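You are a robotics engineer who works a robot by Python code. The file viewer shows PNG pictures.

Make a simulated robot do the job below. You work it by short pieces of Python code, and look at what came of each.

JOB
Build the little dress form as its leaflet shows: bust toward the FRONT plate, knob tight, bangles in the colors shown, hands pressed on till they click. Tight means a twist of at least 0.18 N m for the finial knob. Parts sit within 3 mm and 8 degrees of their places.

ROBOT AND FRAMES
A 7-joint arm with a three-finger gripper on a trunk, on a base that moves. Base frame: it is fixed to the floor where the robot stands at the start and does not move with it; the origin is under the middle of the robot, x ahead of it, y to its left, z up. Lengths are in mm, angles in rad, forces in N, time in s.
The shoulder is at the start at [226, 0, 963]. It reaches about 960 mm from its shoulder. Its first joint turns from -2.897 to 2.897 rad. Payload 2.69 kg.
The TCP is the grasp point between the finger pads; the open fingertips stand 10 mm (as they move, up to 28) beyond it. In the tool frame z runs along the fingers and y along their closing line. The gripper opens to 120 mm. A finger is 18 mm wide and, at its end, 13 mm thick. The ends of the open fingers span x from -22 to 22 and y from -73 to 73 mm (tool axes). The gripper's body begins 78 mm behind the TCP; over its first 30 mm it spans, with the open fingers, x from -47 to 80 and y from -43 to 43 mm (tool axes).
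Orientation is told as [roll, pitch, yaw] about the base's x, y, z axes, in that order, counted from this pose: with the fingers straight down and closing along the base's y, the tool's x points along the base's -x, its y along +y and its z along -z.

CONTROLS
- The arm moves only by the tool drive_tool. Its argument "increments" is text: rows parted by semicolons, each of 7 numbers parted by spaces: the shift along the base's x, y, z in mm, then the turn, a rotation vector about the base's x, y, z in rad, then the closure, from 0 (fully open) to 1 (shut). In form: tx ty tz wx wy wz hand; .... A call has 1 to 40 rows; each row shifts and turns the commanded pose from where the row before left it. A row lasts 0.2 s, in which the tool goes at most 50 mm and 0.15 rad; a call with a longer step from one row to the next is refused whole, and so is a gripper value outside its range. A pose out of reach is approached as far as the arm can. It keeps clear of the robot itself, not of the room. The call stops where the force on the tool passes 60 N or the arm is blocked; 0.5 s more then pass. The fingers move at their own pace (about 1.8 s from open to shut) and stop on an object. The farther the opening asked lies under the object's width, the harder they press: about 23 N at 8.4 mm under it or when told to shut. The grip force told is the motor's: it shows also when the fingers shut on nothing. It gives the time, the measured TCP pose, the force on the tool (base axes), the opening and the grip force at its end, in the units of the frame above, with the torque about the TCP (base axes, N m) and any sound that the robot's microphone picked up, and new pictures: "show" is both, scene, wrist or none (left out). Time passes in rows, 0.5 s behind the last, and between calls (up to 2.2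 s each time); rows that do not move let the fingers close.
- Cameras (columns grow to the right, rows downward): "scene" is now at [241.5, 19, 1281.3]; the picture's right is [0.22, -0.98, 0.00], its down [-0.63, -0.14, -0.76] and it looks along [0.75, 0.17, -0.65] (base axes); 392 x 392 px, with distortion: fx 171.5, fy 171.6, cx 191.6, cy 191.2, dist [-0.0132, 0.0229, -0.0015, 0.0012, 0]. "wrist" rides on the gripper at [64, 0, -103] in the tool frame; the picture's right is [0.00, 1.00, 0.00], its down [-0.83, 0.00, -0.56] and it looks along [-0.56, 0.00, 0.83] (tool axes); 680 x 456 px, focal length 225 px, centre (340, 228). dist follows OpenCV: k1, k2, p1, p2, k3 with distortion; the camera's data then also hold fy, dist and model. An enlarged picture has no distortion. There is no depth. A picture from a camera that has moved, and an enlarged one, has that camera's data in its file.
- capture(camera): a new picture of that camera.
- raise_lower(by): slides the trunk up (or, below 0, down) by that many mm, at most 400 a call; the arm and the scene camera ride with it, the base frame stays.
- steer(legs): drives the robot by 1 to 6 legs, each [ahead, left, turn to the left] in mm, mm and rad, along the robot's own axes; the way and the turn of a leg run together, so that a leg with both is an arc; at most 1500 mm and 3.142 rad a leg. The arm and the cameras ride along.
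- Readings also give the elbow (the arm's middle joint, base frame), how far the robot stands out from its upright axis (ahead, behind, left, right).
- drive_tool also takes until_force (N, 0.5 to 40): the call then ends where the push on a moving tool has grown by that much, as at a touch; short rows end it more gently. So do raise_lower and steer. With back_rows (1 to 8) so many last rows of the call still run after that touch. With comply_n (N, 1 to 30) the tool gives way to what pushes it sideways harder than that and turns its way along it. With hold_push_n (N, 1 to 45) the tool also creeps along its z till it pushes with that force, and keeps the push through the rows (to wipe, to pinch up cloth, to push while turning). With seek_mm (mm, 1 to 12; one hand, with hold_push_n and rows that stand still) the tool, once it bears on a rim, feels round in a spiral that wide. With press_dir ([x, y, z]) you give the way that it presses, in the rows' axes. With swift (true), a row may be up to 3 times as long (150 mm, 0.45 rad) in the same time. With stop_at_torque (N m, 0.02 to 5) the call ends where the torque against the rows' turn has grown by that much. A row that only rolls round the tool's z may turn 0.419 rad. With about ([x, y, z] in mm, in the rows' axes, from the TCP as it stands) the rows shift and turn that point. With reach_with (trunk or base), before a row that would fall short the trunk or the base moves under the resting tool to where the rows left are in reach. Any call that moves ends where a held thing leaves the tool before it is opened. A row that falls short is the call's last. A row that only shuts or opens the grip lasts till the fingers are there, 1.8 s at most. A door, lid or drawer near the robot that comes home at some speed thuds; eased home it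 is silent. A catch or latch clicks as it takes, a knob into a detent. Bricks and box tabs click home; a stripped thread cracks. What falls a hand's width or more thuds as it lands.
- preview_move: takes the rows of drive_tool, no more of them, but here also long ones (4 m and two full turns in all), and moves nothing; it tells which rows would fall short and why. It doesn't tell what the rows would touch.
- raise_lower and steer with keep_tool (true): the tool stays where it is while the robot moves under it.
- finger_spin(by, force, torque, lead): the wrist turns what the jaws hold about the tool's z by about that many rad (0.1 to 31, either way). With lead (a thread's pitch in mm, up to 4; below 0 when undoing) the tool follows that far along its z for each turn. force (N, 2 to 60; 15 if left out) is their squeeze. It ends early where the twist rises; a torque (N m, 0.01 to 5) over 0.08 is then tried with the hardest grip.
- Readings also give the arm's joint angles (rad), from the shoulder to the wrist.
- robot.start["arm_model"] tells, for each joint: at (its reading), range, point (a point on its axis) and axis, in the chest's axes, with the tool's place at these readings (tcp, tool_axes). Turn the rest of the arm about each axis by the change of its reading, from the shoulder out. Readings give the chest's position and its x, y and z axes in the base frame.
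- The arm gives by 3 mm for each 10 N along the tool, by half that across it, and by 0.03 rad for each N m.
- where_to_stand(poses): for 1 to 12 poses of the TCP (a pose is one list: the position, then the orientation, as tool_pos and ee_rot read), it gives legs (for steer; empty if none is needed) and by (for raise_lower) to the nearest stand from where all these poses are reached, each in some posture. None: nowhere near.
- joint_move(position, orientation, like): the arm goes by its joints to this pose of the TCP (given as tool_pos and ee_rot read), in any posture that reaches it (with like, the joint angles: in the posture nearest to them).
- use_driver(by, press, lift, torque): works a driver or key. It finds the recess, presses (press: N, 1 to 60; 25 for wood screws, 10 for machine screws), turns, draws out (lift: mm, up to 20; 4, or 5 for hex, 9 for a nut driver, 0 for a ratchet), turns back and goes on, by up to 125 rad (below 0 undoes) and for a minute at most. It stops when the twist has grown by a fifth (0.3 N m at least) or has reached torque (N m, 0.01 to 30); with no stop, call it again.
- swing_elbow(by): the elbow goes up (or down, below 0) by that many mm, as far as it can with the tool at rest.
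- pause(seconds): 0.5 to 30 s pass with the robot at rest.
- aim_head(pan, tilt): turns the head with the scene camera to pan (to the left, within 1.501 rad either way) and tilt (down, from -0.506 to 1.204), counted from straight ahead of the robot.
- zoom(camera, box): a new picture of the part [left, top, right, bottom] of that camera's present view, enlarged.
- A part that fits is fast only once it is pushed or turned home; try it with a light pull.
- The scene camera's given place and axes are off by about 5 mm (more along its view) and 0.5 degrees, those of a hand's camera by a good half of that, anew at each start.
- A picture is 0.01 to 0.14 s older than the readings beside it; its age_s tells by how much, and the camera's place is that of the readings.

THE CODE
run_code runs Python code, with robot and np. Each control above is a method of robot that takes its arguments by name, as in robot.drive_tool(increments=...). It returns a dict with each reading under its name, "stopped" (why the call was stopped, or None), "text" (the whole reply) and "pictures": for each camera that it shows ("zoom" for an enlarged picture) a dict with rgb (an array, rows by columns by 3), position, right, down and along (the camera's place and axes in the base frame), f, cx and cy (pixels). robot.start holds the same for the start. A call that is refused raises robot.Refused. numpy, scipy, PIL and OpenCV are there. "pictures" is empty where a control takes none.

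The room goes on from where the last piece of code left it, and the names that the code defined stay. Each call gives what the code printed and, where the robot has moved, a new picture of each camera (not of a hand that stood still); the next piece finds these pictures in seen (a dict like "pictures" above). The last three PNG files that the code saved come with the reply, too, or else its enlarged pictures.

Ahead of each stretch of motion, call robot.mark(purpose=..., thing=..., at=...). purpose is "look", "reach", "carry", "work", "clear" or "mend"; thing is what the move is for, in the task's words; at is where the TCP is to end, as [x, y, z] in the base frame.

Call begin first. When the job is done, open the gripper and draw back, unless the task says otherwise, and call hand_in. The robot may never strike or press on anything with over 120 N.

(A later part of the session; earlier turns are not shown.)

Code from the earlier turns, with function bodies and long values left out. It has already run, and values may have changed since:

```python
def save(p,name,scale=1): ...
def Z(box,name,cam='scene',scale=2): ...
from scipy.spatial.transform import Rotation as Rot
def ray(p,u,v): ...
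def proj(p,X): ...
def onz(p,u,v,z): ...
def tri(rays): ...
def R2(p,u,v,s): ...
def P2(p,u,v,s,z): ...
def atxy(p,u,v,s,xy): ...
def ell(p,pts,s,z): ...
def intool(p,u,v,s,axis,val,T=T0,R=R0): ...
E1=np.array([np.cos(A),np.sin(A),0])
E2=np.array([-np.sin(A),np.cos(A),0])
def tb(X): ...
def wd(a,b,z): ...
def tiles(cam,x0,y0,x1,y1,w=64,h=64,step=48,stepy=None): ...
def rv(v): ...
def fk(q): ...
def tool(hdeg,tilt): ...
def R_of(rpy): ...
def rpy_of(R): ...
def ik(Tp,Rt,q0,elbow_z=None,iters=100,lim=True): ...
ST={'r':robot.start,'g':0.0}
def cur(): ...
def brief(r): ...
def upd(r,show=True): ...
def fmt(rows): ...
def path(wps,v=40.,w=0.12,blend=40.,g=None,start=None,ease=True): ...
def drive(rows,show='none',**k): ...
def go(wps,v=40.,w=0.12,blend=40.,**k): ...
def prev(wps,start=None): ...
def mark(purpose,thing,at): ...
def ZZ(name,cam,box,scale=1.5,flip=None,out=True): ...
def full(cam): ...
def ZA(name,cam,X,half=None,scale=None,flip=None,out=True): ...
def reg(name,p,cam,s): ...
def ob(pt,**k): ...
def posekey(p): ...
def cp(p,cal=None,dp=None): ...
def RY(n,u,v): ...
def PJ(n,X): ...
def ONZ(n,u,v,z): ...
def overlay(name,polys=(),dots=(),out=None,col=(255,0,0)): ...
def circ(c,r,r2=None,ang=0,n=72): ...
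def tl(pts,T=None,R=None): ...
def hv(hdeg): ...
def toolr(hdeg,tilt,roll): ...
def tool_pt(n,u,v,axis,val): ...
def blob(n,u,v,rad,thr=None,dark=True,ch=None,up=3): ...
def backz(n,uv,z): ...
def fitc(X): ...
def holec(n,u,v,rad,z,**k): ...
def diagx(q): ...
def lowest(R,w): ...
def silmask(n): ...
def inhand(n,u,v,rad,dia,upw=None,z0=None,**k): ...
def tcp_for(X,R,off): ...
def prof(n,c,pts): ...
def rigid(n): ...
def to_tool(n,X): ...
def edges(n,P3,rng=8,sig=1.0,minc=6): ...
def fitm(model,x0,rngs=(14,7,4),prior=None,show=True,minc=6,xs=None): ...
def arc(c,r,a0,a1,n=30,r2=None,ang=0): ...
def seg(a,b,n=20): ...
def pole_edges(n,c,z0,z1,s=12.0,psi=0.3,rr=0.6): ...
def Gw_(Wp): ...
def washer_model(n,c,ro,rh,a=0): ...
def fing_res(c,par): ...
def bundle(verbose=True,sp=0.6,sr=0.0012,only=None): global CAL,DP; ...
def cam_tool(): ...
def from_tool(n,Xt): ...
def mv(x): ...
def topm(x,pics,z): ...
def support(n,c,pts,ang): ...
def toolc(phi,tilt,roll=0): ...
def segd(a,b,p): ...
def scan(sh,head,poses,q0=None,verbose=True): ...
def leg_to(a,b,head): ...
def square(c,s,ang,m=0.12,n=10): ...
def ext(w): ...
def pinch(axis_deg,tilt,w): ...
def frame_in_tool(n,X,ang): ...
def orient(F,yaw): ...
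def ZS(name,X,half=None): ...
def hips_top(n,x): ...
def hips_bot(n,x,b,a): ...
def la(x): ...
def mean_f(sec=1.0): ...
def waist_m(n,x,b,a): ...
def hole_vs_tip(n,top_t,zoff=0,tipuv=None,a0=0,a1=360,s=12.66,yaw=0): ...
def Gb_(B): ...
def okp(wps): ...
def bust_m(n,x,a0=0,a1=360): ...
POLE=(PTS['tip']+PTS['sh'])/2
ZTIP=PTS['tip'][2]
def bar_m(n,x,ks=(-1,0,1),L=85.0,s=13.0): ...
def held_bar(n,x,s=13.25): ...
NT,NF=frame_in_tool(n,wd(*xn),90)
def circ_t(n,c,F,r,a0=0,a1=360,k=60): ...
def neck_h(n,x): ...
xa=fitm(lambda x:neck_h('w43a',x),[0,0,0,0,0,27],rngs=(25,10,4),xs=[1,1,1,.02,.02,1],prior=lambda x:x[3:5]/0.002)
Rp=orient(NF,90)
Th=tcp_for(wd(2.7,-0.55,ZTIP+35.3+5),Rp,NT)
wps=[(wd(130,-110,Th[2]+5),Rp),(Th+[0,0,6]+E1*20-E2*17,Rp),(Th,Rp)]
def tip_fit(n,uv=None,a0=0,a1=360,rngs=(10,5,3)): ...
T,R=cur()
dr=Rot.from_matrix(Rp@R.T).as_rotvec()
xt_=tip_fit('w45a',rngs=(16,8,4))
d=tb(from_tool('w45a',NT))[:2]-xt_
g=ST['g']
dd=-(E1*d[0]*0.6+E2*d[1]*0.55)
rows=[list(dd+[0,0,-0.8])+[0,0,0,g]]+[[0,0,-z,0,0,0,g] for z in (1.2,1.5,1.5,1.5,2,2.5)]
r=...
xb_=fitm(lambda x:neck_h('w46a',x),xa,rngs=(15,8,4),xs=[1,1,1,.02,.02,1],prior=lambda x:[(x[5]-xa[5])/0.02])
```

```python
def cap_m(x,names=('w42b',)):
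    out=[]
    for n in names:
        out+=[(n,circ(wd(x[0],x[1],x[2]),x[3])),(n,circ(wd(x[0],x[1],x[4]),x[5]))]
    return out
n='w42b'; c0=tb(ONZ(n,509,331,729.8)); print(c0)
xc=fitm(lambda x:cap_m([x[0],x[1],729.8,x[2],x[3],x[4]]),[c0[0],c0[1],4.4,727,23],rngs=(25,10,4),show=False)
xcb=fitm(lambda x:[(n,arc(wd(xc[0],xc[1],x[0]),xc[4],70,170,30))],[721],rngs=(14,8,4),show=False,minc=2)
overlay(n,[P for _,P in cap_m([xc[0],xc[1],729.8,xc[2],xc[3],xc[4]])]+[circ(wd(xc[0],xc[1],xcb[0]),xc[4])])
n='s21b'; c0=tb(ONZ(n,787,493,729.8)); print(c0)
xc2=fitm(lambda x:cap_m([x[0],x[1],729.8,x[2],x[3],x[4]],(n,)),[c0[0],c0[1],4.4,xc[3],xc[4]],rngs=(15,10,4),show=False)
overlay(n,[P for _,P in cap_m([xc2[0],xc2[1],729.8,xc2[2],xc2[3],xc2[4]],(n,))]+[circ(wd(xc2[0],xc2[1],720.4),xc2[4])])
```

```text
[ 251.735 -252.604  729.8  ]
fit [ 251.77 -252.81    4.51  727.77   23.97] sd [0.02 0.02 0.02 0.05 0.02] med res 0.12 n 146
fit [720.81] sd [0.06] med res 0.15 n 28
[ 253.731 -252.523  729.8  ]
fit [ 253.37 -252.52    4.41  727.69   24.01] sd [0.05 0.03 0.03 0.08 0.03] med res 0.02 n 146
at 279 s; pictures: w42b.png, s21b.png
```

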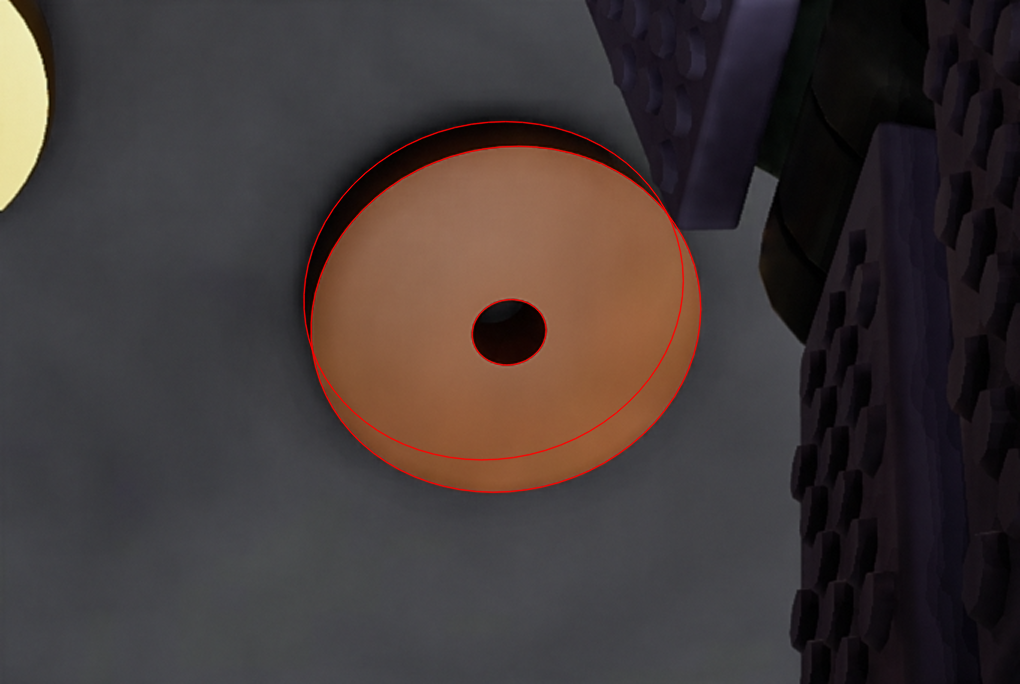

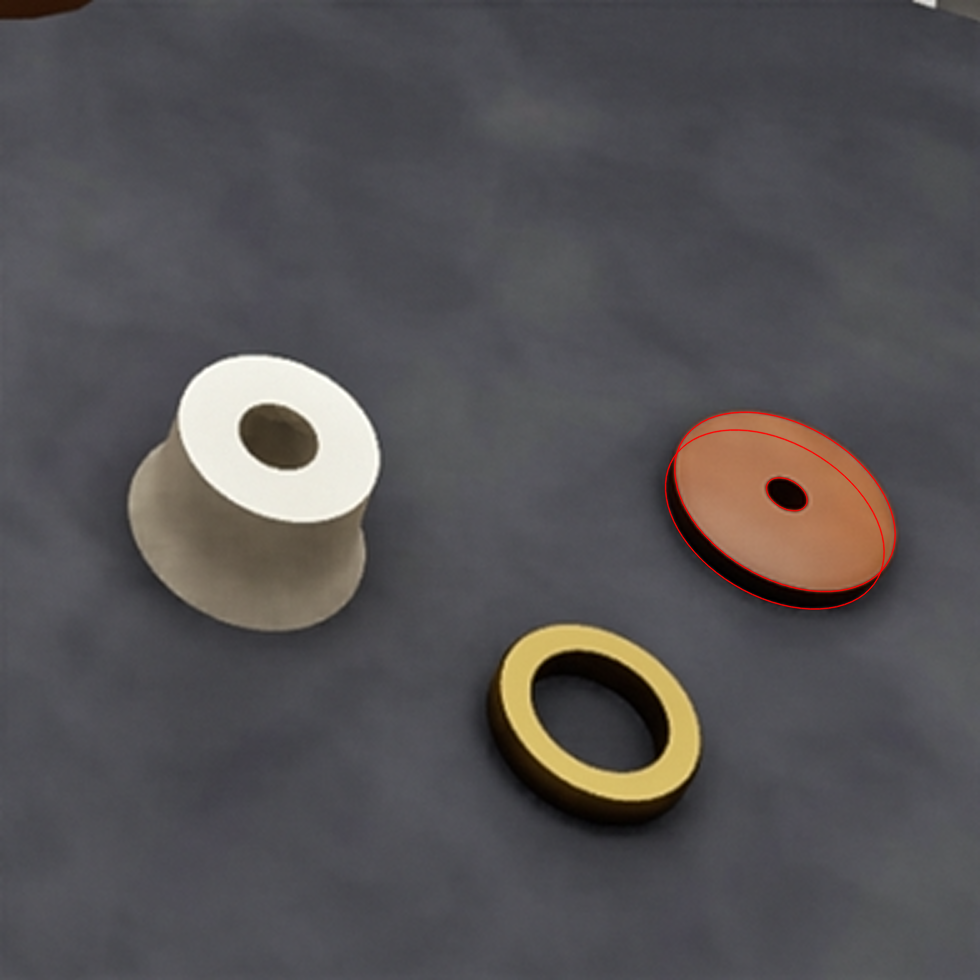

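```python
q=np.array(ST['r']['joint angles'])
cpn=wd(252.5,-252.6,729.8)
for phi in (70,90,110):
  for til in (0,5):
    print(phi,til)
    Rg=toolc(phi,til)
    scan((-240,-149),15,[('grip',cpn+[0,0,19],Rg,1012),('hover',wd(2.7,-0.5,1192),Rg,1036),('seat',wd(2.7,-0.5,1158),Rg,1036)],q0=q)
kn=wd(-70,-282.6,759.3)
for zs in (700,760,820):
  for phi in (0,45,90):
    print('knob',zs,phi)
    scan((-240,-149),15,[('pre',wd(-70,-282.6,830),toolc(phi,0),zs),('grip',wd(-70,-282.6,752),toolc(phi,0),zs)],q0=np.array([2.08,1.82,-1.3,2.44,-1.38,1.29,0.63]))
```

```text
70 0
  grip err 0.0 margin 0.50 j6 [ 1.37  1.56 -1.63  1.8  -1.59  1.51 -0.53] elbow [ -47. -455. 1007.] pole dist 284
  hover err 0.0 margin 0.00 j6 [ 0.96  2.14 -0.76  1.87 -0.7   2.01  0.41] elbow [  -2. -316. 1251.] pole dist 0
  seat err 0.0 margin 0.05 j6 [ 0.97  2.09 -0.79  1.97 -0.73  1.95  0.43] elbow [   5. -326. 1235.] pole dist 0
70 5
  grip err 0.0 margin 0.52 j6 [ 1.41  1.51 -1.59  1.8  -1.59  1.49 -0.57] elbow [ -62. -463.  989.] pole dist 285
  hover err 0.0 margin 0.06 j2 [ 1.    2.11 -0.72  1.91 -0.72  1.95  0.4 ] elbow [  -6. -331. 1243.] pole dist 21
  seat err 0.0 margin 0.11 j2 [ 1.01  2.05 -0.75  2.01 -0.75  1.9   0.42] elbow [   0. -341. 1226.] pole dist 21
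90 0
  grip err 0.0 margin 0.54 j2 [ 1.36  1.63 -1.69  1.8  -1.54  1.44 -0.88] elbow [ -45. -453. 1029.] pole dist 284
  hover err 0.0 margin 0.00 j6 [ 0.96  2.14 -0.76  1.87 -0.7   2.01  0.06] elbow [  -2. -316. 1251.] pole dist 0
  seat err 0.0 margin 0.05 j6 [ 0.97  2.09 -0.79  1.97 -0.73  1.95  0.08] elbow [   5. -326. 1235.] pole dist 0
90 5
  grip err 0.0 margin 0.56 j6 [ 1.4   1.57 -1.65  1.78 -1.51  1.45 -0.93] elbow [ -56. -460. 1010.] pole dist 285
  hover err 0.0 margin 0.06 j6 [ 1.    2.1  -0.73  1.9  -0.7   1.95  0.05] elbow [  -3. -331. 1240.] pole dist 21
  seat err 0.0 margin 0.11 j6 [ 1.01  2.05 -0.75  1.99 -0.73  1.9   0.07] elbow [   2. -341. 1224.] pole dist 21
110 0
  grip err 0.0 margin 0.55 j2 [ 1.36  1.62 -1.68  1.8  -1.55  1.45 -1.23] elbow [ -45. -454. 1025.] pole dist 284
  hover err 0.0 margin 0.00 j6 [ 0.96  2.14 -0.76  1.87 -0.7   2.01 -0.29] elbow [  -2. -316. 1251.] pole dist 0
  seat err 0.0 margin 0.05 j6 [ 0.97  2.09 -0.79  1.97 -0.73  1.95 -0.27] elbow [   5. -326. 1235.] pole dist 0
110 5
  grip err 0.0 margin 0.50 j6 [ 1.38  1.53 -1.61  1.75 -1.53  1.51 -1.29] elbow [ -51. -457.  997.] pole dist 285
  hover err 0.0 margin 0.05 j6 [ 0.98  2.09 -0.74  1.88 -0.69  1.96 -0.29] elbow [  -0. -329. 1239.] pole dist 20
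  seat err 0.0 margin 0.10 j6 [ 1.    2.04 -0.77  1.98 -0.72  1.91 -0.28] elbow [   5. -339. 1223.] pole dist 20
knob 700 0
  pre err 0.0 margin 0.05 j6 [ 2.32  2.09 -0.62  2.08 -0.58  1.96  0.51] elbow [-361. -423.  903.] pole dist 285
  grip err 0.0 margin 0.17 j6 [ 2.33  1.98 -0.71  2.3  -0.67  1.83  0.55] elbow [-372. -442.  867.] pole dist 285
knob 700 45
  pre err 0.0 margin 0.05 j6 [ 2.32  2.09 -0.62  2.08 -0.58  1.96 -0.28] elbow [-361. -423.  903.] pole dist 285
  grip err 0.0 margin 0.17 j6 [ 2.33  1.98 -0.71  2.3  -0.67  1.83 -0.24] elbow [-372. -442.  867.] pole dist 285
knob 700 90
  pre err 0.0 margin 0.05 j6 [ 2.32  2.09 -0.62  2.08 -0.58  1.96 -1.06] elbow [-361. -423.  903.] pole dist 285
  grip err 0.0 margin 0.17 j6 [ 2.33  1.98 -0.71  2.3  -0.67  1.83 -1.02] elbow [-372. -442.  867.] pole dist 285
knob 760 0
  pre err 0.0 margin 0.15 j6 [ 2.33  2.   -0.68  2.25 -0.64  1.86  0.54] elbow [-370. -437.  935.] pole dist 285
  grip err 0.0 margin 0.13 j4 [ 2.33  1.9  -0.81  2.44 -0.77  1.75  0.58] elbow [-376. -454.  899.] pole dist 285
knob 760 45
  pre err 0.0 margin 0.15 j6 [ 2.33  2.   -0.68  2.25 -0.64  1.86 -0.25] elbow [-370. -438.  935.] pole dist 285
  grip err 0.0 margin 0.13 j4 [ 2.33  1.9  -0.81  2.44 -0.77  1.75 -0.2 ] elbow [-376. -454.  899.] pole dist 285
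knob 760 90
  pre err 0.0 margin 0.15 j6 [ 2.33  2.   -0.68  2.25 -0.64  1.86 -1.03] elbow [-370. -438.  935.] pole dist 285
  grip err 0.0 margin 0.13 j4 [ 2.33  1.9  -0.81  2.44 -0.77  1.75 -0.99] elbow [-376. -454.  899.] pole dist 285
knob 820 0
  pre err 0.0 margin 0.17 j4 [ 2.33  1.92 -0.77  2.4  -0.73  1.77  0.57] elbow [-375. -451.  967.] pole dist 285
  grip err 0.0 margin 0.00 j4 [ 2.32  1.82 -0.95  2.56 -0.91  1.67  0.61] elbow [-377. -465.  930.] pole dist 285
knob 820 45
  pre err 0.0 margin 0.17 j4 [ 2.33  1.92 -0.77  2.4  -0.73  1.77 -0.21] elbow [-375. -451.  967.] pole dist 285
  grip err 0.0 margin 0.00 j4 [ 2.32  1.82 -0.95  2.56 -0.91  1.67 -0.17] elbow [-377. -465.  930.] pole dist 285
knob 820 90
  pre err 0.0 margin 0.17 j4 [ 2.33  1.92 -0.77  2.4  -0.73  1.77 -1.  ] elbow [-375. -451.  967.] pole dist 285
  grip err 0.0 margin 0.00 j4 [ 2.32  1.82 -0.95  2.56 -0.91  1.67 -0.96] elbow [-377. -465.  930.] pole dist 285
at 279 s; pictures: none, as the robot has not moved
```

```python
T,R=cur(); til=5; Rg=toolc(90,til); g=ST['g']
Tg=cpn-E2*2.1; Tg[2]=720.4-lowest(Rg,48); print(tb(Tg))
wps=[(wd(2,-55,1185),None,0.45),(wd(170,-200,1110),toolc(90,12)),(Tg+[0,0,55],Rg,0.45)]
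okp(wps+[(Tg,Rg)])
mark('clear','neck (step 9)',wps[0][0])
r=drive([[0,0,-1.0,0,0,0,g],[0,0,0,0,0,0,0.45]]); assert r['opening']>62
mark('reach','cap (step 10)',Tg+[0,0,55])
r=go(wps,v=44,blend=50)
ZA('w47a','wrist',cpn,70,flip=False,out=False); n='w47a'
xc=fitm(lambda x:cap_m([x[0],x[1],x[2],4.48,x[2]-2.05,24.0],(n,)),[*tb(cpn)],rngs=(25,10,4))
ZS('s24a',wd(2.7,-0.5,1115),35)
print(tb(cur()[0]),tb(from_tool(n,[0,0,0])))
```

```text
[ 252.5  -254.7   749.18]
every row is in reach
t 279.4 tb [   0.    -6.5 1138.9] rot [0.002, 0.318, -1.122] F [0.0, -0.2, -0.3] M [0.0, -0.01, 0.02] open 66.3 gf 0.0 stop None
   q [1.236, 2.021, -0.705, 2.049, -0.665, 1.676, -0.086] elbow [ -47. -394. 1191.] trunk [-589.0, 24.0] {"joints allow a turn about the tool's z of": [0.0, -3.142]}
t 283.3 tb [ 255.7 -253.3  803.4] rot [-0.003, 0.089, -1.137] F [-0.4, 0.1, 0.2] M [0.02, 0.0, -0.03] open 66.3 gf 0.1 stop None
   q [1.395, 1.63, -1.559, 1.763, -1.435, 1.522, -0.937] elbow [ -57. -458. 1037.] trunk [-589.0, 24.0] {"joints allow a turn about the tool's z of": [4.014, -1.92]}
fit [ 251.87 -252.46  729.06] sd [0.02 0.03 0.11] med res 0.38 n 146
[ 255.709 -253.299  803.4  ] [ 254.273 -253.896  802.783]
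at 283 s; pictures: scene, wrist, w47a.png, s24a.png
```

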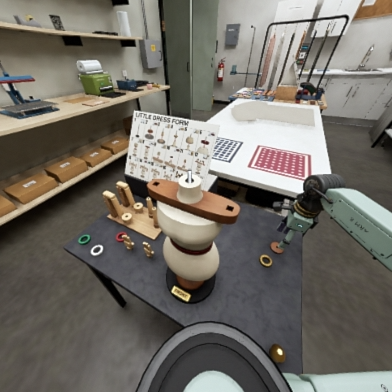

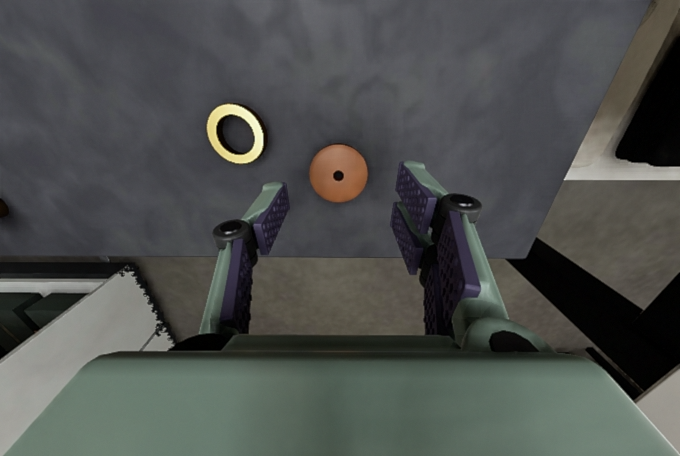

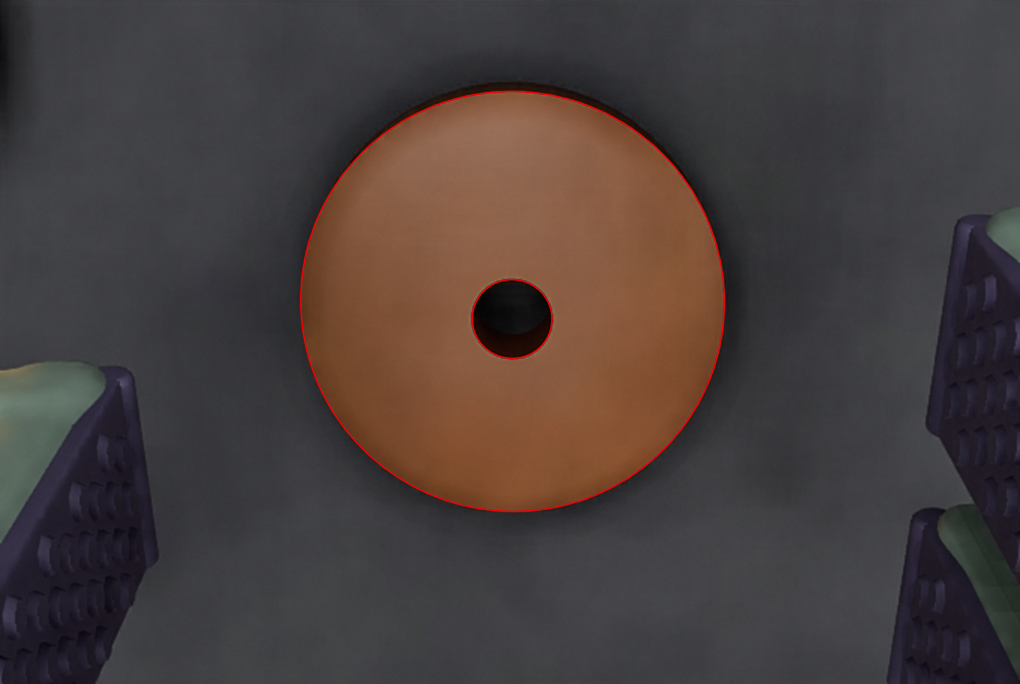

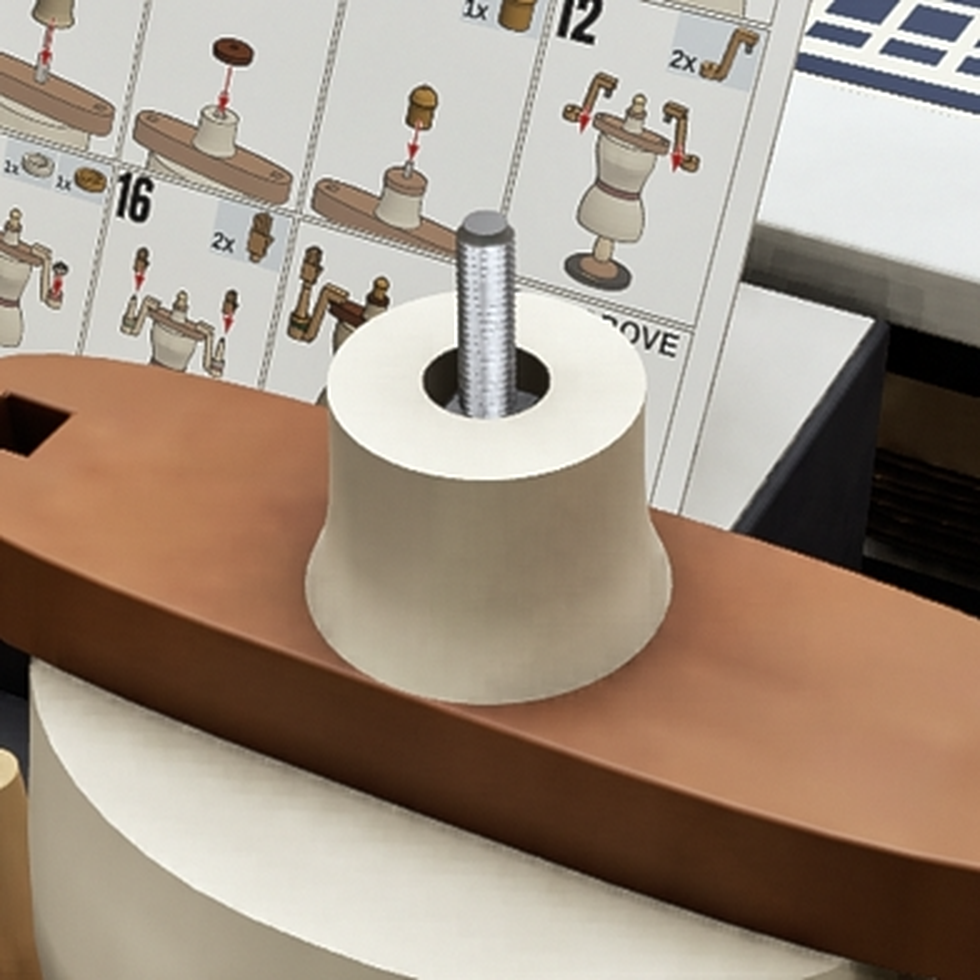

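```python
T,R=cur(); Tg=T+E1*(-2.3)+E2*(-0.6); Tg[2]=720.6-lowest(Rg,48); print(tb(Tg))
mark('reach','cap (step 10)',Tg)
r=go([(Tg,Rg,0.49)],v=20)
ZA('w48a','wrist',cpn,70,flip=False,out=False); n='w48a'
xc=fitm(lambda x:cap_m([x[0],x[1],x[2],4.48,x[2]-2.05,24.0],(n,)),list(xc),rngs=(25,10,4))
print(to_tool(n,wd(*xc)), tb(from_tool(n,[0,0,0])))
```

```text
[ 253.409 -253.899  749.38 ]
t 284.8 tb [ 249.5 -255.2  748.5] rot [-0.001, 0.084, -1.138] F [0.3, 0.6, -0.4] M [0.02, 0.01, 0.02] open 62.0 gf 0.1 stop None
   q [1.401, 1.569, -1.642, 1.775, -1.52, 1.45, -0.939] elbow [ -59. -459. 1011.] trunk [-589.0, 24.0] {"joints allow a turn about the tool's z of": [4.189, -1.92]}
fit [ 252.77 -252.68  730.26] sd [0.01 0.03 0.06] med res 0.56 n 146
[ 1.757  0.284 20.181] [ 252.469 -256.116  750.228]
at 285 s; pictures: scene, wrist, w48a.png
```

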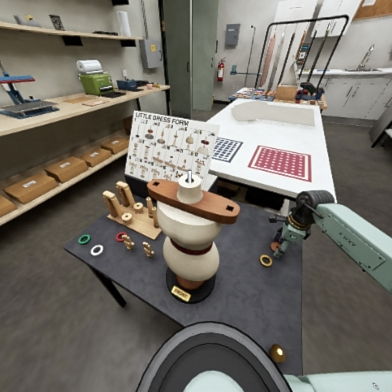

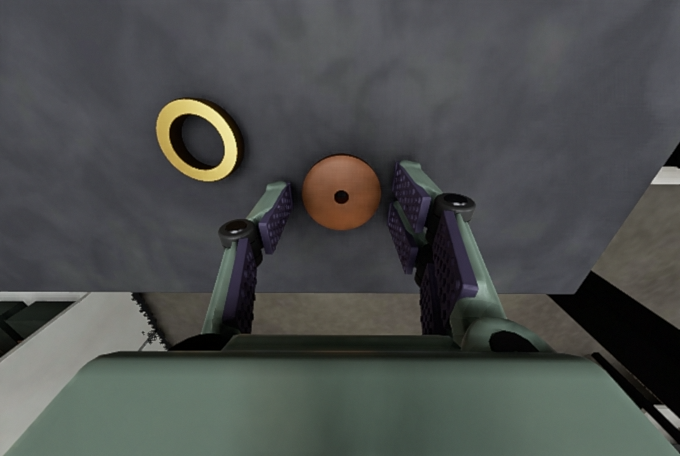

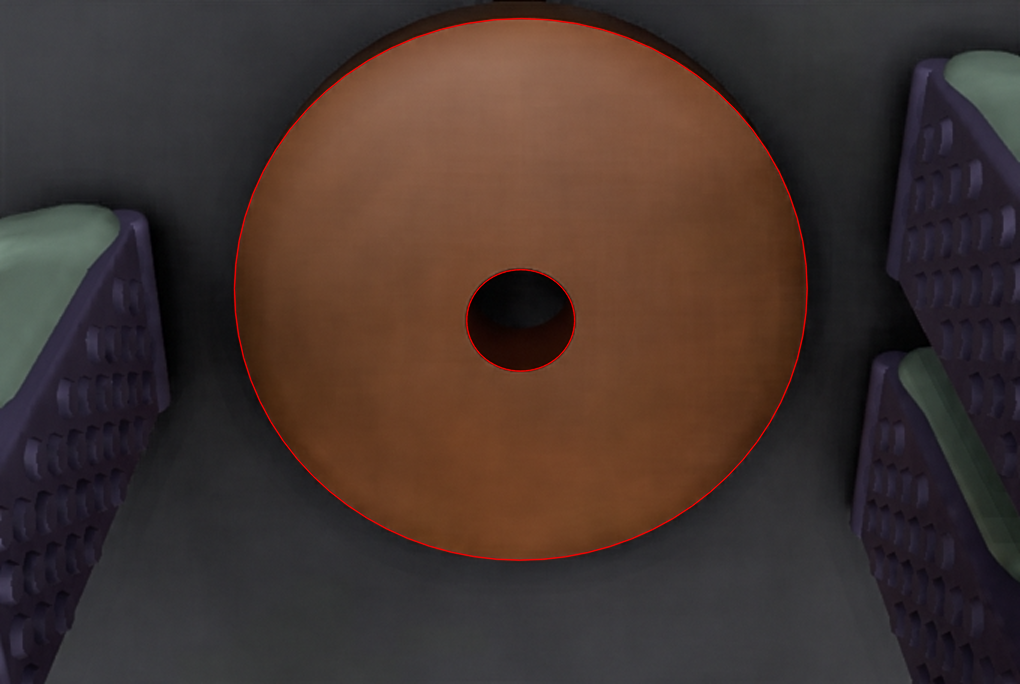

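```python
r=drive([[0,0,0,0,0,0,0.70]])
ZA('w49a','wrist',cpn,70,flip=False,out=False); n='w49a'
xc=fitm(lambda x:cap_m([x[0],x[1],x[2],4.42,x[2]-2.05,24.0],(n,)),list(xc),rngs=(25,10,4),show=False)
CT,CF=frame_in_tool(n,wd(*xc),90); print(CT)
assert r['gripper_force']>18
mark('carry','cap (step 10)',wd(2.7,-3.5,1160))
r=upd(robot.raise_lower(by=24))
ZA('w49b','wrist',cur()[0]+cur()[1]@CT,70,flip=False,out=False)
def cap_h(n,x):
    F=rv([x[3],x[4],0])@CF; c=CT+x[:3]
    return [(n,circ_t(n,c,F,4.42)),(n,circ_t(n,c-F[:,2]*2.05,F,24.0))]
xa=fitm(lambda x:cap_h('w49a',x),[0,0,0,0,0],rngs=(15,8,4),xs=[1,1,1,.02,.02])
xb_=fitm(lambda x:cap_h('w49b',x),xa,rngs=(15,8,4),xs=[1,1,1,.02,.02])
print(xa.round(3),xb_.round(3))
```

```text
t 285.5 tb [ 249.7 -255.1  748.8] rot [0.001, 0.084, -1.136] F [0.0, 0.2, 1.6] M [-0.01, -0.04, -0.01] open 47.9 gf 23.5 stop None
   q [1.401, 1.569, -1.642, 1.775, -1.52, 1.45, -0.937] elbow [ -59. -459. 1011.] trunk [-589.0, 24.0] {'mean force': [0.1, 0.52, 0.52], "joints allow a turn about the tool's z of": [4.189, -1.92]}
fit [ 252.85 -252.71  730.24] sd [0.02 0.03 0.07] med res 1.26 n 139
[ 1.729  0.196 20.521]
t 286.3 tb [ 252.4 -255.   774. ] rot [-0.001, 0.084, -1.138] F [0.5, 0.8, 0.5] M [0.01, 0.02, 0.01] open 47.9 gf 23.2 stop None
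   q [1.401, 1.574, -1.642, 1.775, -1.515, 1.45, -0.939] elbow [ -59. -458. 1034.] trunk [-613.0, 0.0] {}
fit [-0.   -0.01  0.01 -0.   -0.  ] sd [0.05 0.03 0.14 0.   0.  ] med res 1.23 n 114
fit [-0.05 -0.02  0.27 -0.   -0.  ] sd [0.05 0.03 0.14 0.   0.  ] med res 1.28 n 115
[-0.001 -0.012  0.012 -0.002 -0.   ] [-0.051 -0.025  0.266 -0.003 -0.005]
at 286 s; pictures: scene, wrist, w49a.png, w49b.png
```

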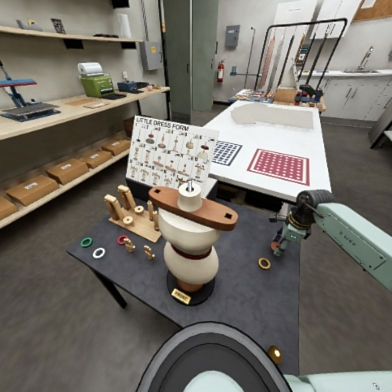

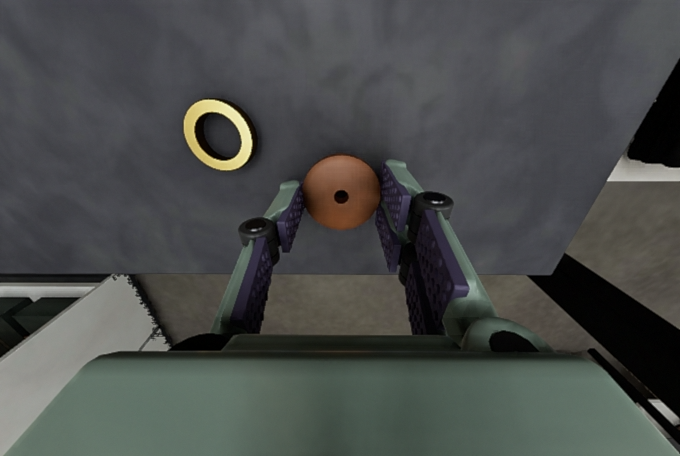

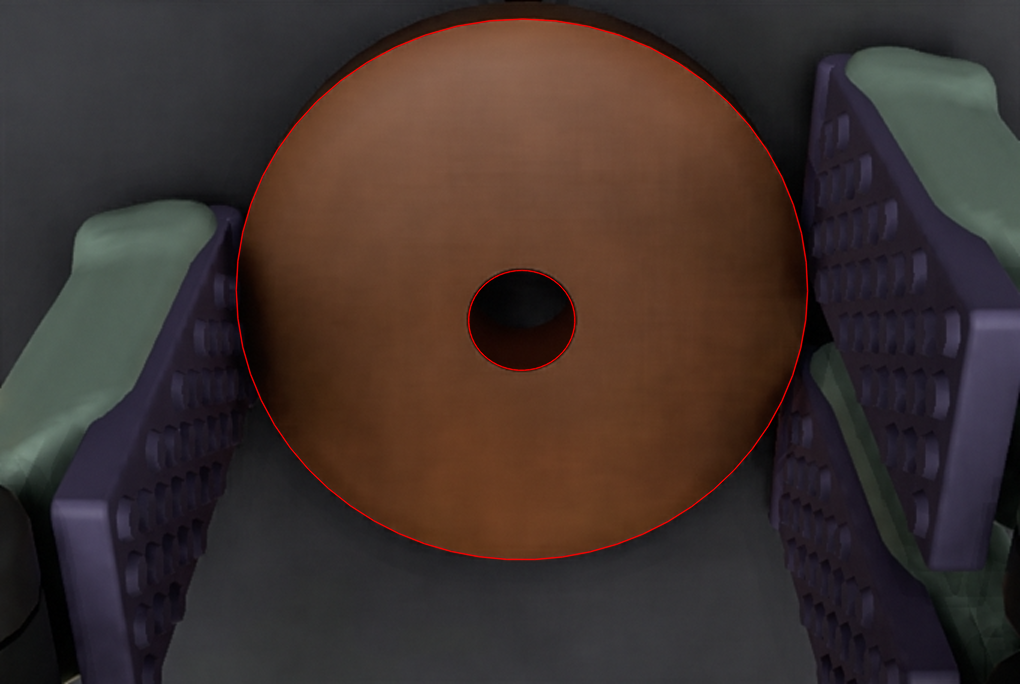

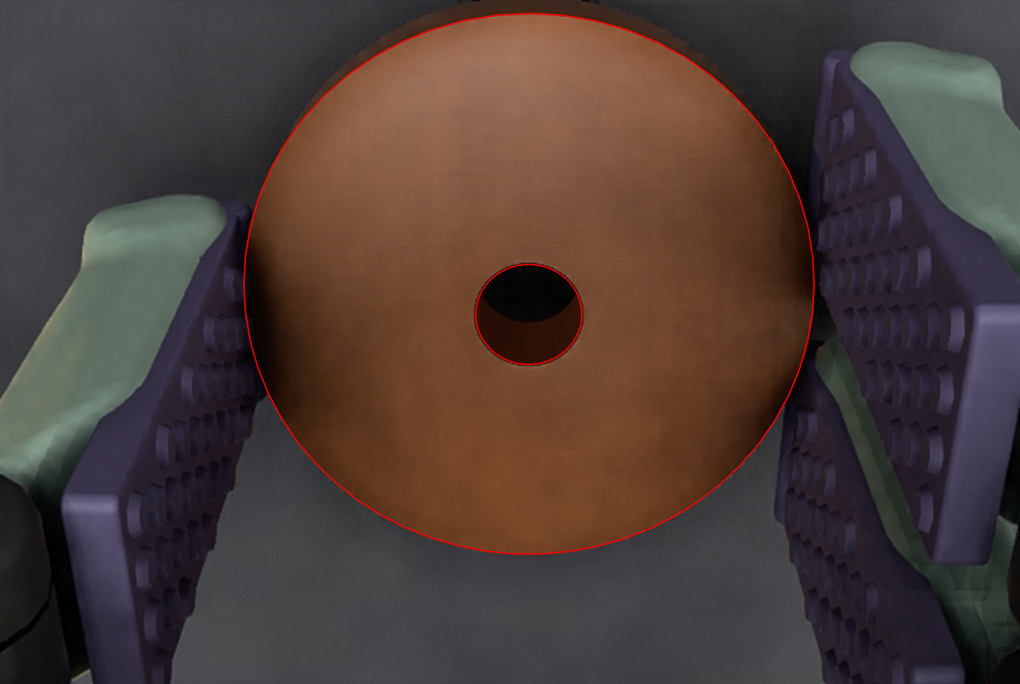

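```python
CT=CT+[0,0,0.1]
Rp=orient(CF,90); Th=tcp_for(wd(2.7,-0.55,ZTIP+9.4+4),Rp,CT); print(tb(Th))
wps=[(wd(110,-110,Th[2]+2),Rp),(Th+[0,0,4]+E1*16-E2*16,Rp),(Th,Rp)]
okp(wps+[(Th-[0,0,35],Rp)])
r=go(wps,v=40,blend=60)
ZA('w50a','wrist',cur()[0]+cur()[1]@CT,57,flip=False,out=False)
def cap_h(n,x):
    F=rv([x[3],x[4],0])@CF; c=CT+x[:3]
    return [(n,circ_t(n,c,F,4.54)),(n,circ_t(n,c-F[:,2]*2.05,F,24.0))]
xb_=fitm(lambda x:cap_h('w50a',x),xa,rngs=(15,8,4),xs=[1,1,1,.02,.02],show=False); print(xb_.round(3))
print('by TCP',tb(cur()[0]+cur()[1]@CT).round(1),'cam',tb(from_tool('w50a',CT)).round(1))
overlay('w50a',[circ(wd(2.7,-0.55,ZTIP),3)]+[P for _,P in cap_h('w50a',xb_)])
ZA('w50b','wrist',wd(2.7,-0.55,1094),170,flip=False)
ZS('s25a',wd(2.7,-0.5,1160),33)
```

```text
[   2.463   -3.986 1191.669]
every row is in reach
t 290.4 tb [   1.4   -4.8 1191.1] rot [0.007, 0.081, -1.127] F [-0.5, 0.5, 0.7] M [0.0, -0.02, -0.03] open 47.9 gf 22.8 stop None
   q [1.096, 2.161, -0.744, 1.904, -0.661, 1.895, -0.04] elbow [ -29. -345. 1259.] trunk [-613.0, 0.0] {"joints allow a turn about the tool's z of": [2.967, -2.967]}
fit [-0.05 -0.03  0.17 -0.   -0.  ] sd [0.04 0.02 0.09 0.   0.  ] med res 0.37 n 108
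[-0.049 -0.032  0.165 -0.002 -0.002]
by TCP [   1.7   -1.4 1170.7] cam [   0.8   -2.5 1171.1]
at 290 s; pictures: scene, wrist, w50a.png, w50b.png, s25a.png
```

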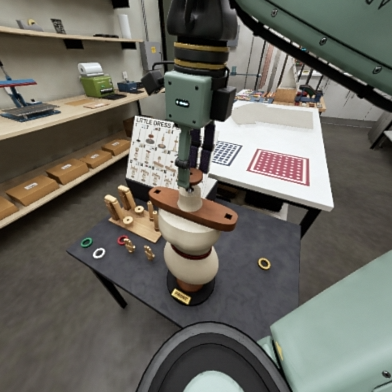

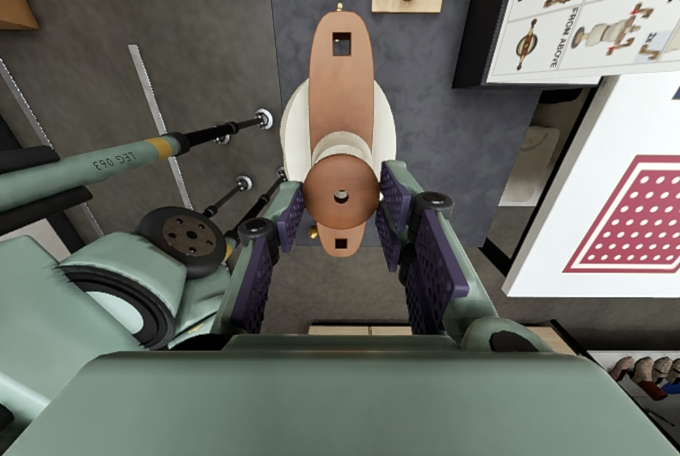

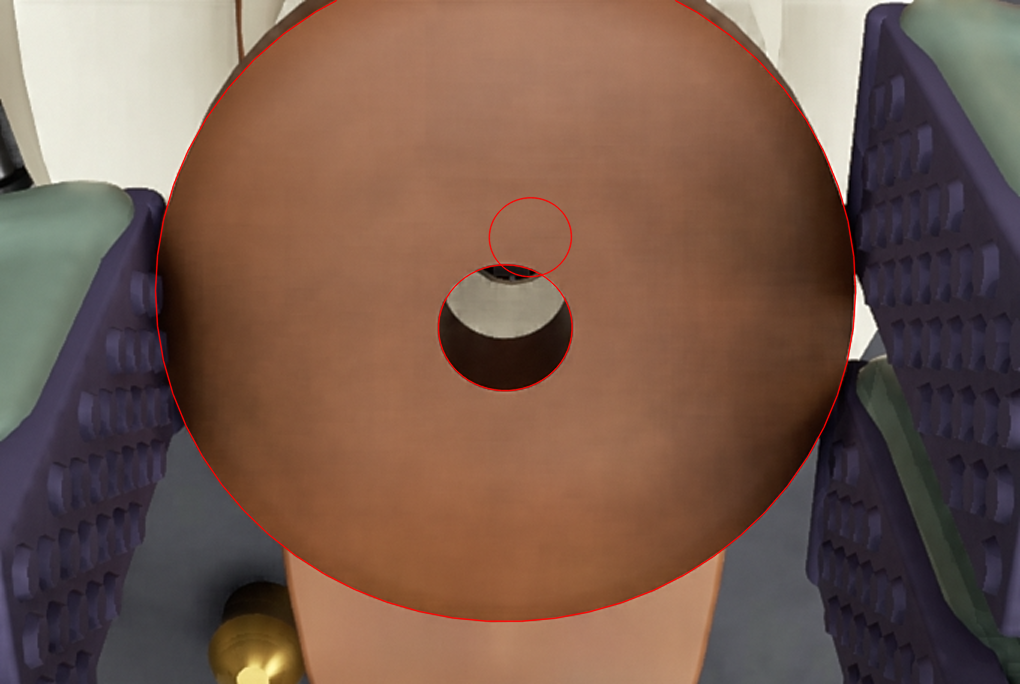

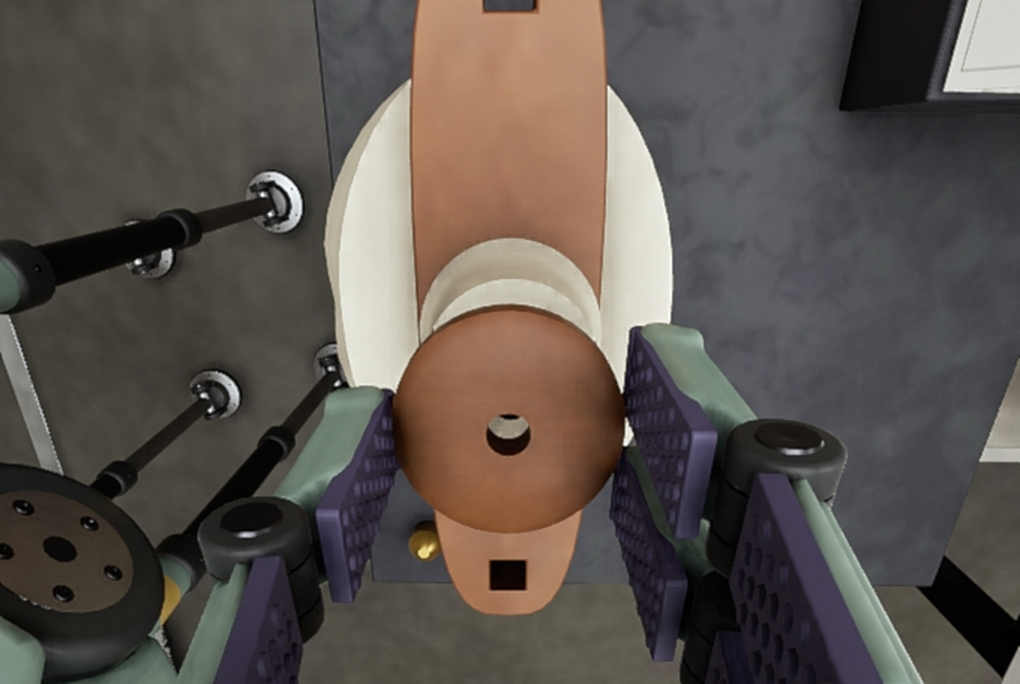

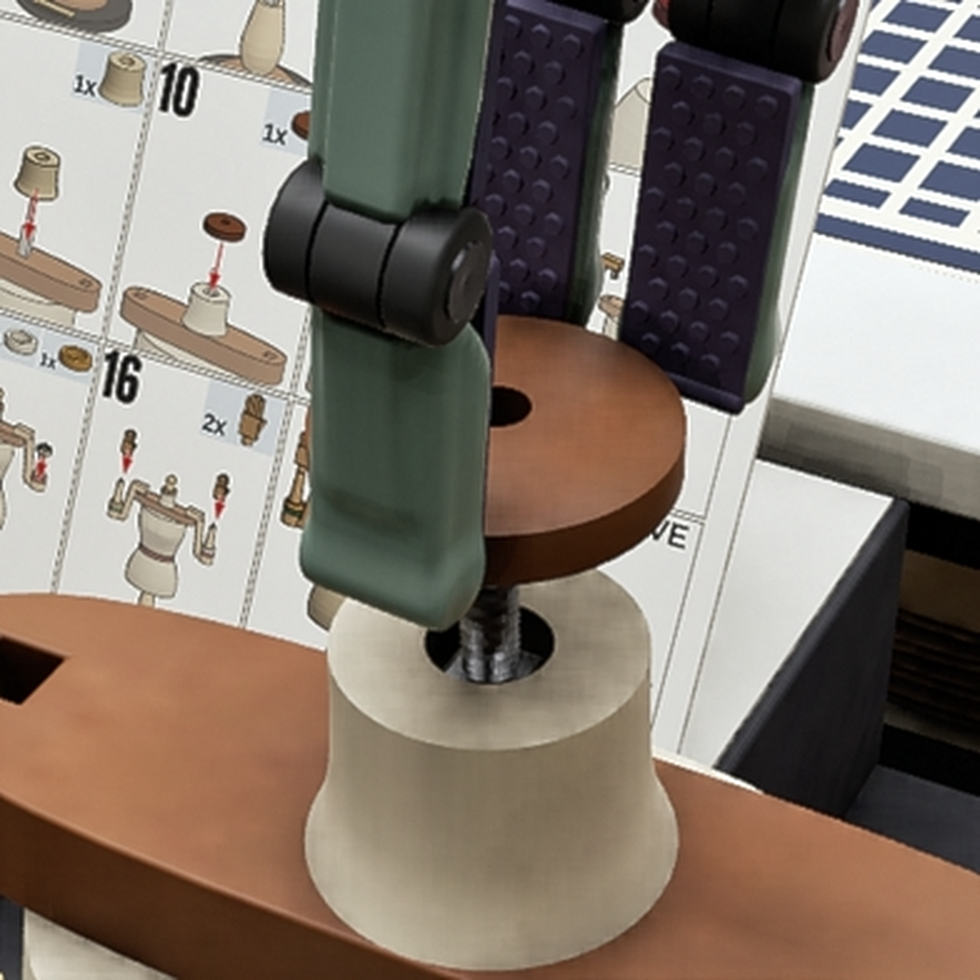

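```python
n='w50a'
xt_=fitm(lambda x:[(n,arc(wd(x[0],x[1],ZTIP-1),4.0,235,305,20))],[1.3,0.15],rngs=(6,4,3),show=False)
overlay(n,[circ(wd(*xt_,ZTIP-1),4)])
ZZ('w50c','wrist',[340-190,20,340+190,20+255],flip=False,out=False)
xr=fitm(lambda x:bar_m('w50c',x,ks=(-1,1),s=13.25),[2.7,-0.55,1094.4,90],rngs=(10,5,3))
Xc=tb(from_tool(n,CT+xb_[:3])); print(Xc, Xc[:2]-xt_, Xc-xr[:3])
n='s25a'
xs1=fitm(lambda x:[(n,arc(wd(x[0],x[1],x[2]),21.92,130,300,40)),(n,arc(wd(x[0],x[1],x[2]-35.6),26.84,130,300,40))],[2.7,-0.55,1130.4],rngs=(12,6,3),show=False)
xs2=fitm(lambda x:[(n,arc(wd(x[0],x[1],x[2]-2.05),24,215,385,40)),(n,arc(wd(x[0],x[1],x[2]),4.54,220,380,20))],[1,-2,1171],rngs=(14,6,3),show=False)
print(xs2-xs1)
```

```text
fit [ 1.01 -0.31] sd [0.07 0.03] med res 0.52 n 17
fit [   1.47   -1.31 1094.97   90.6 ] sd [0.06 0.07 0.17 0.04] med res 0.29 n 80
[   0.807   -2.519 1170.929] [-0.208 -2.208] [-0.666 -1.205 75.957]
fit [   1.23   -1.28 1134.11] sd [0.26 0.14 0.29] med res 0.45 n 78
fit [   0.5    -2.69 1173.05] sd [0.65 0.28 0.5 ] med res 0.42 n 58
[-0.726 -1.414 38.945]
at 290 s; pictures: w50a.png, w50c.png
```

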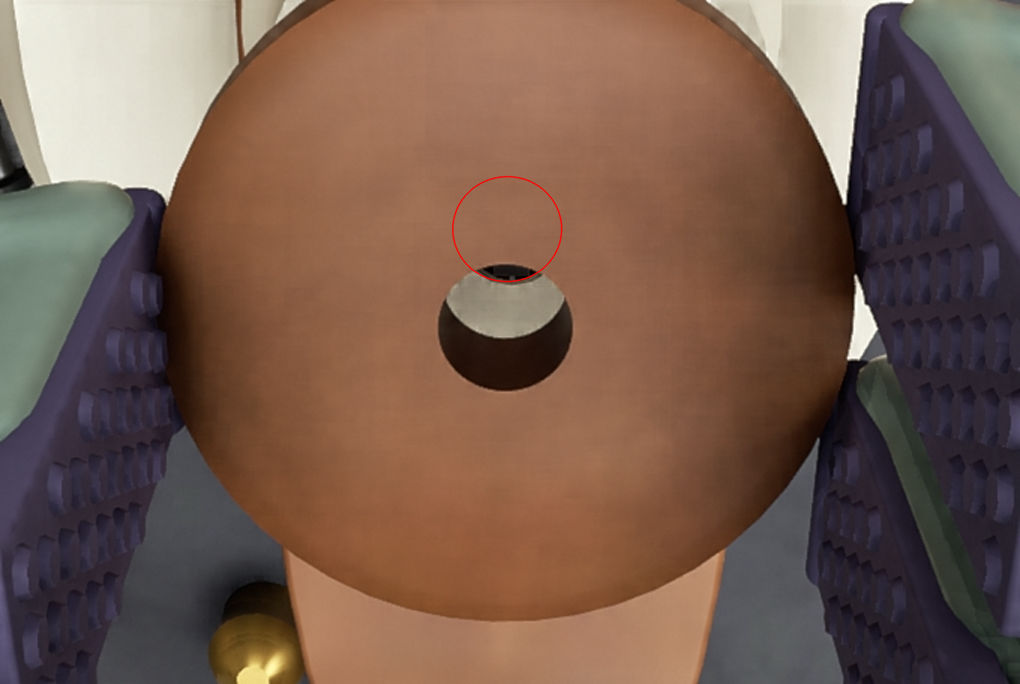

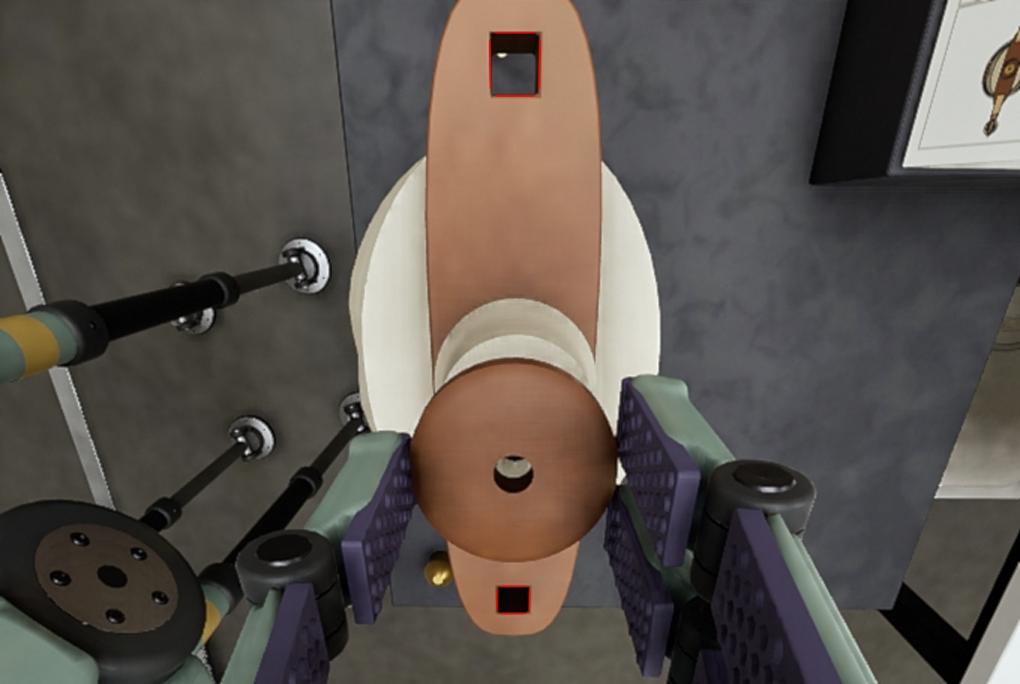

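```python
g=ST['g']; dd=E1*0.4+E2*1.3
rows=[list(dd+[0,0,-0.8])+[0,0,0,g]]+[[0,0,-z,0,0,0,g] for z in (1.2,1.2,1.2,1.5,1.5,2,2.5)]
r=drive(rows,until_force=2.5)
F,M=mean_f(0.5) if r['stopped'] else (0,0)
ZA('w51a','wrist',cur()[0]+cur()[1]@CT,57,flip=False,out=False)
xb_=fitm(lambda x:cap_h('w51a',x),xa,rngs=(15,8,4),xs=[1,1,1,.02,.02]); print(xb_.round(3))
print('by TCP',tb(cur()[0]+cur()[1]@CT).round(1),'cam',tb(from_tool('w51a',CT)).round(1))
```

```text
t 292.3 tb [   2.2   -3.2 1178.4] rot [0.006, 0.084, -1.128] F [0.0, 0.6, 0.1] M [0.01, 0.0, 0.0] open 47.9 gf 22.7 stop None
   q [1.098, 2.147, -0.756, 1.939, -0.672, 1.871, -0.033] elbow [ -31. -346. 1254.] trunk [-613.0, 0.0] {"joints allow a turn about the tool's z of": [2.967, -3.142]}
fit [-0.04 -0.03  0.14 -0.   -0.  ] sd [0.05 0.01 0.1  0.   0.  ] med res 0.3 n 102
[-0.038 -0.029  0.136 -0.002 -0.002]
by TCP [   2.5    0.2 1158. ] cam [   2.8    0.9 1158.5]
at 292 s; pictures: scene, wrist, w51a.png
```

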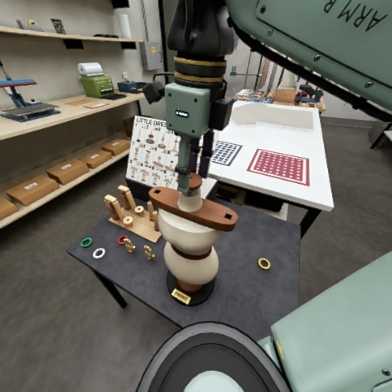

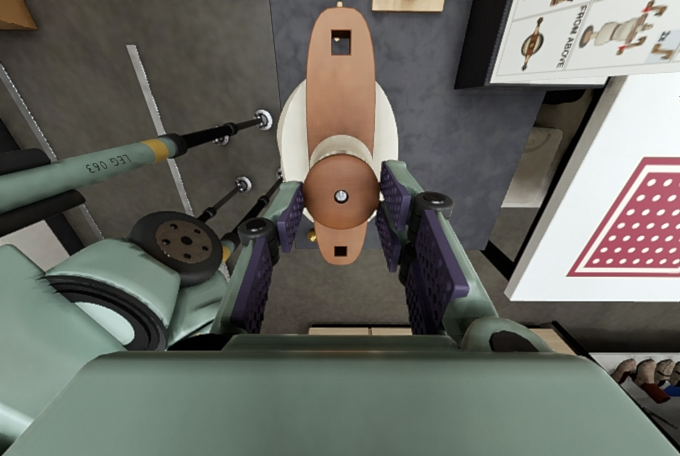

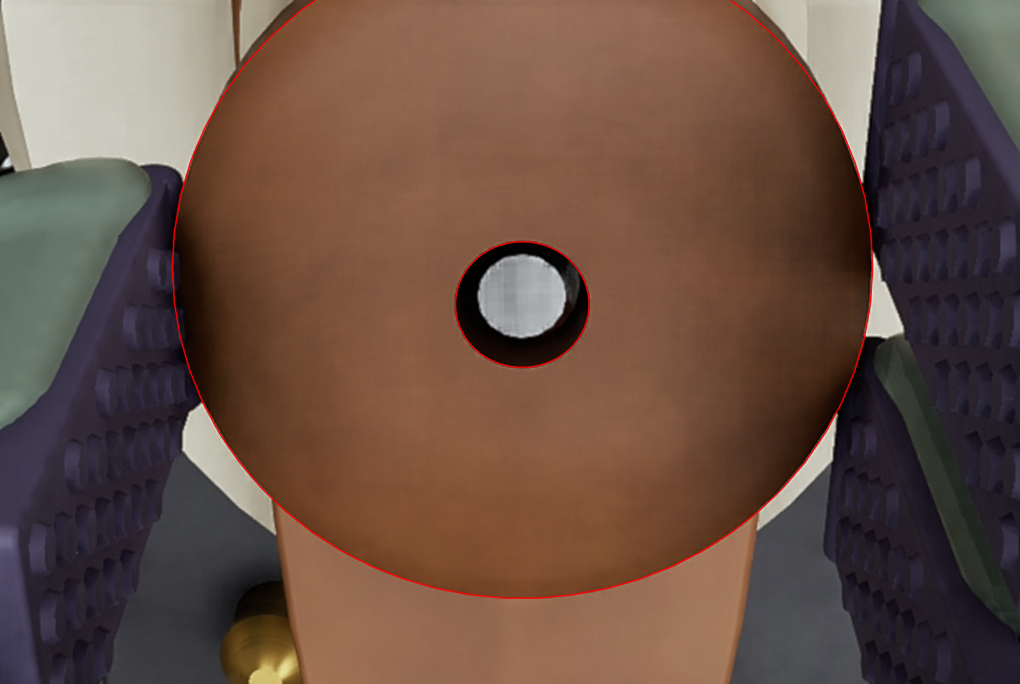

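```python
r=upd(robot.raise_lower(by=-21,until_force=4))
print('by TCP',tb(cur()[0]+cur()[1]@CT).round(1))
ZS('s26a',wd(2.7,-0.5,1140),33)
ZZ('w52a','wrist',[0,130,340,358],flip=False,out=False)
sh=wd(-240,-149,ST['r']['chest position'][2])
overlay('w52a',[circ(sh,70),circ(sh+[0,0,-120],70),circ(sh+[0,0,60],70),seg(wd(-133,-330,720),wd(-133,200,720))])
ZS('s26b',wd(-70,-282.6,740),33)
```

```text
t 294.2 tb [   1.4   -3.9 1161.8] rot [0.006, 0.084, -1.128] F [-0.1, -0.8, -0.1] M [0.01, -0.01, 0.0] open 47.9 gf 22.9 stop the force on the tool changed by as much as was asked; the commanded pose is now the measured one
   q [1.094, 2.147, -0.752, 1.932, -0.672, 1.878, -0.031] elbow [ -30. -344. 1235.] trunk [-595.0, 18.0] {}
by TCP [   1.7   -0.4 1141.4]
at 294 s; pictures: scene, wrist, s26a.png, w52a.png, s26b.png
```

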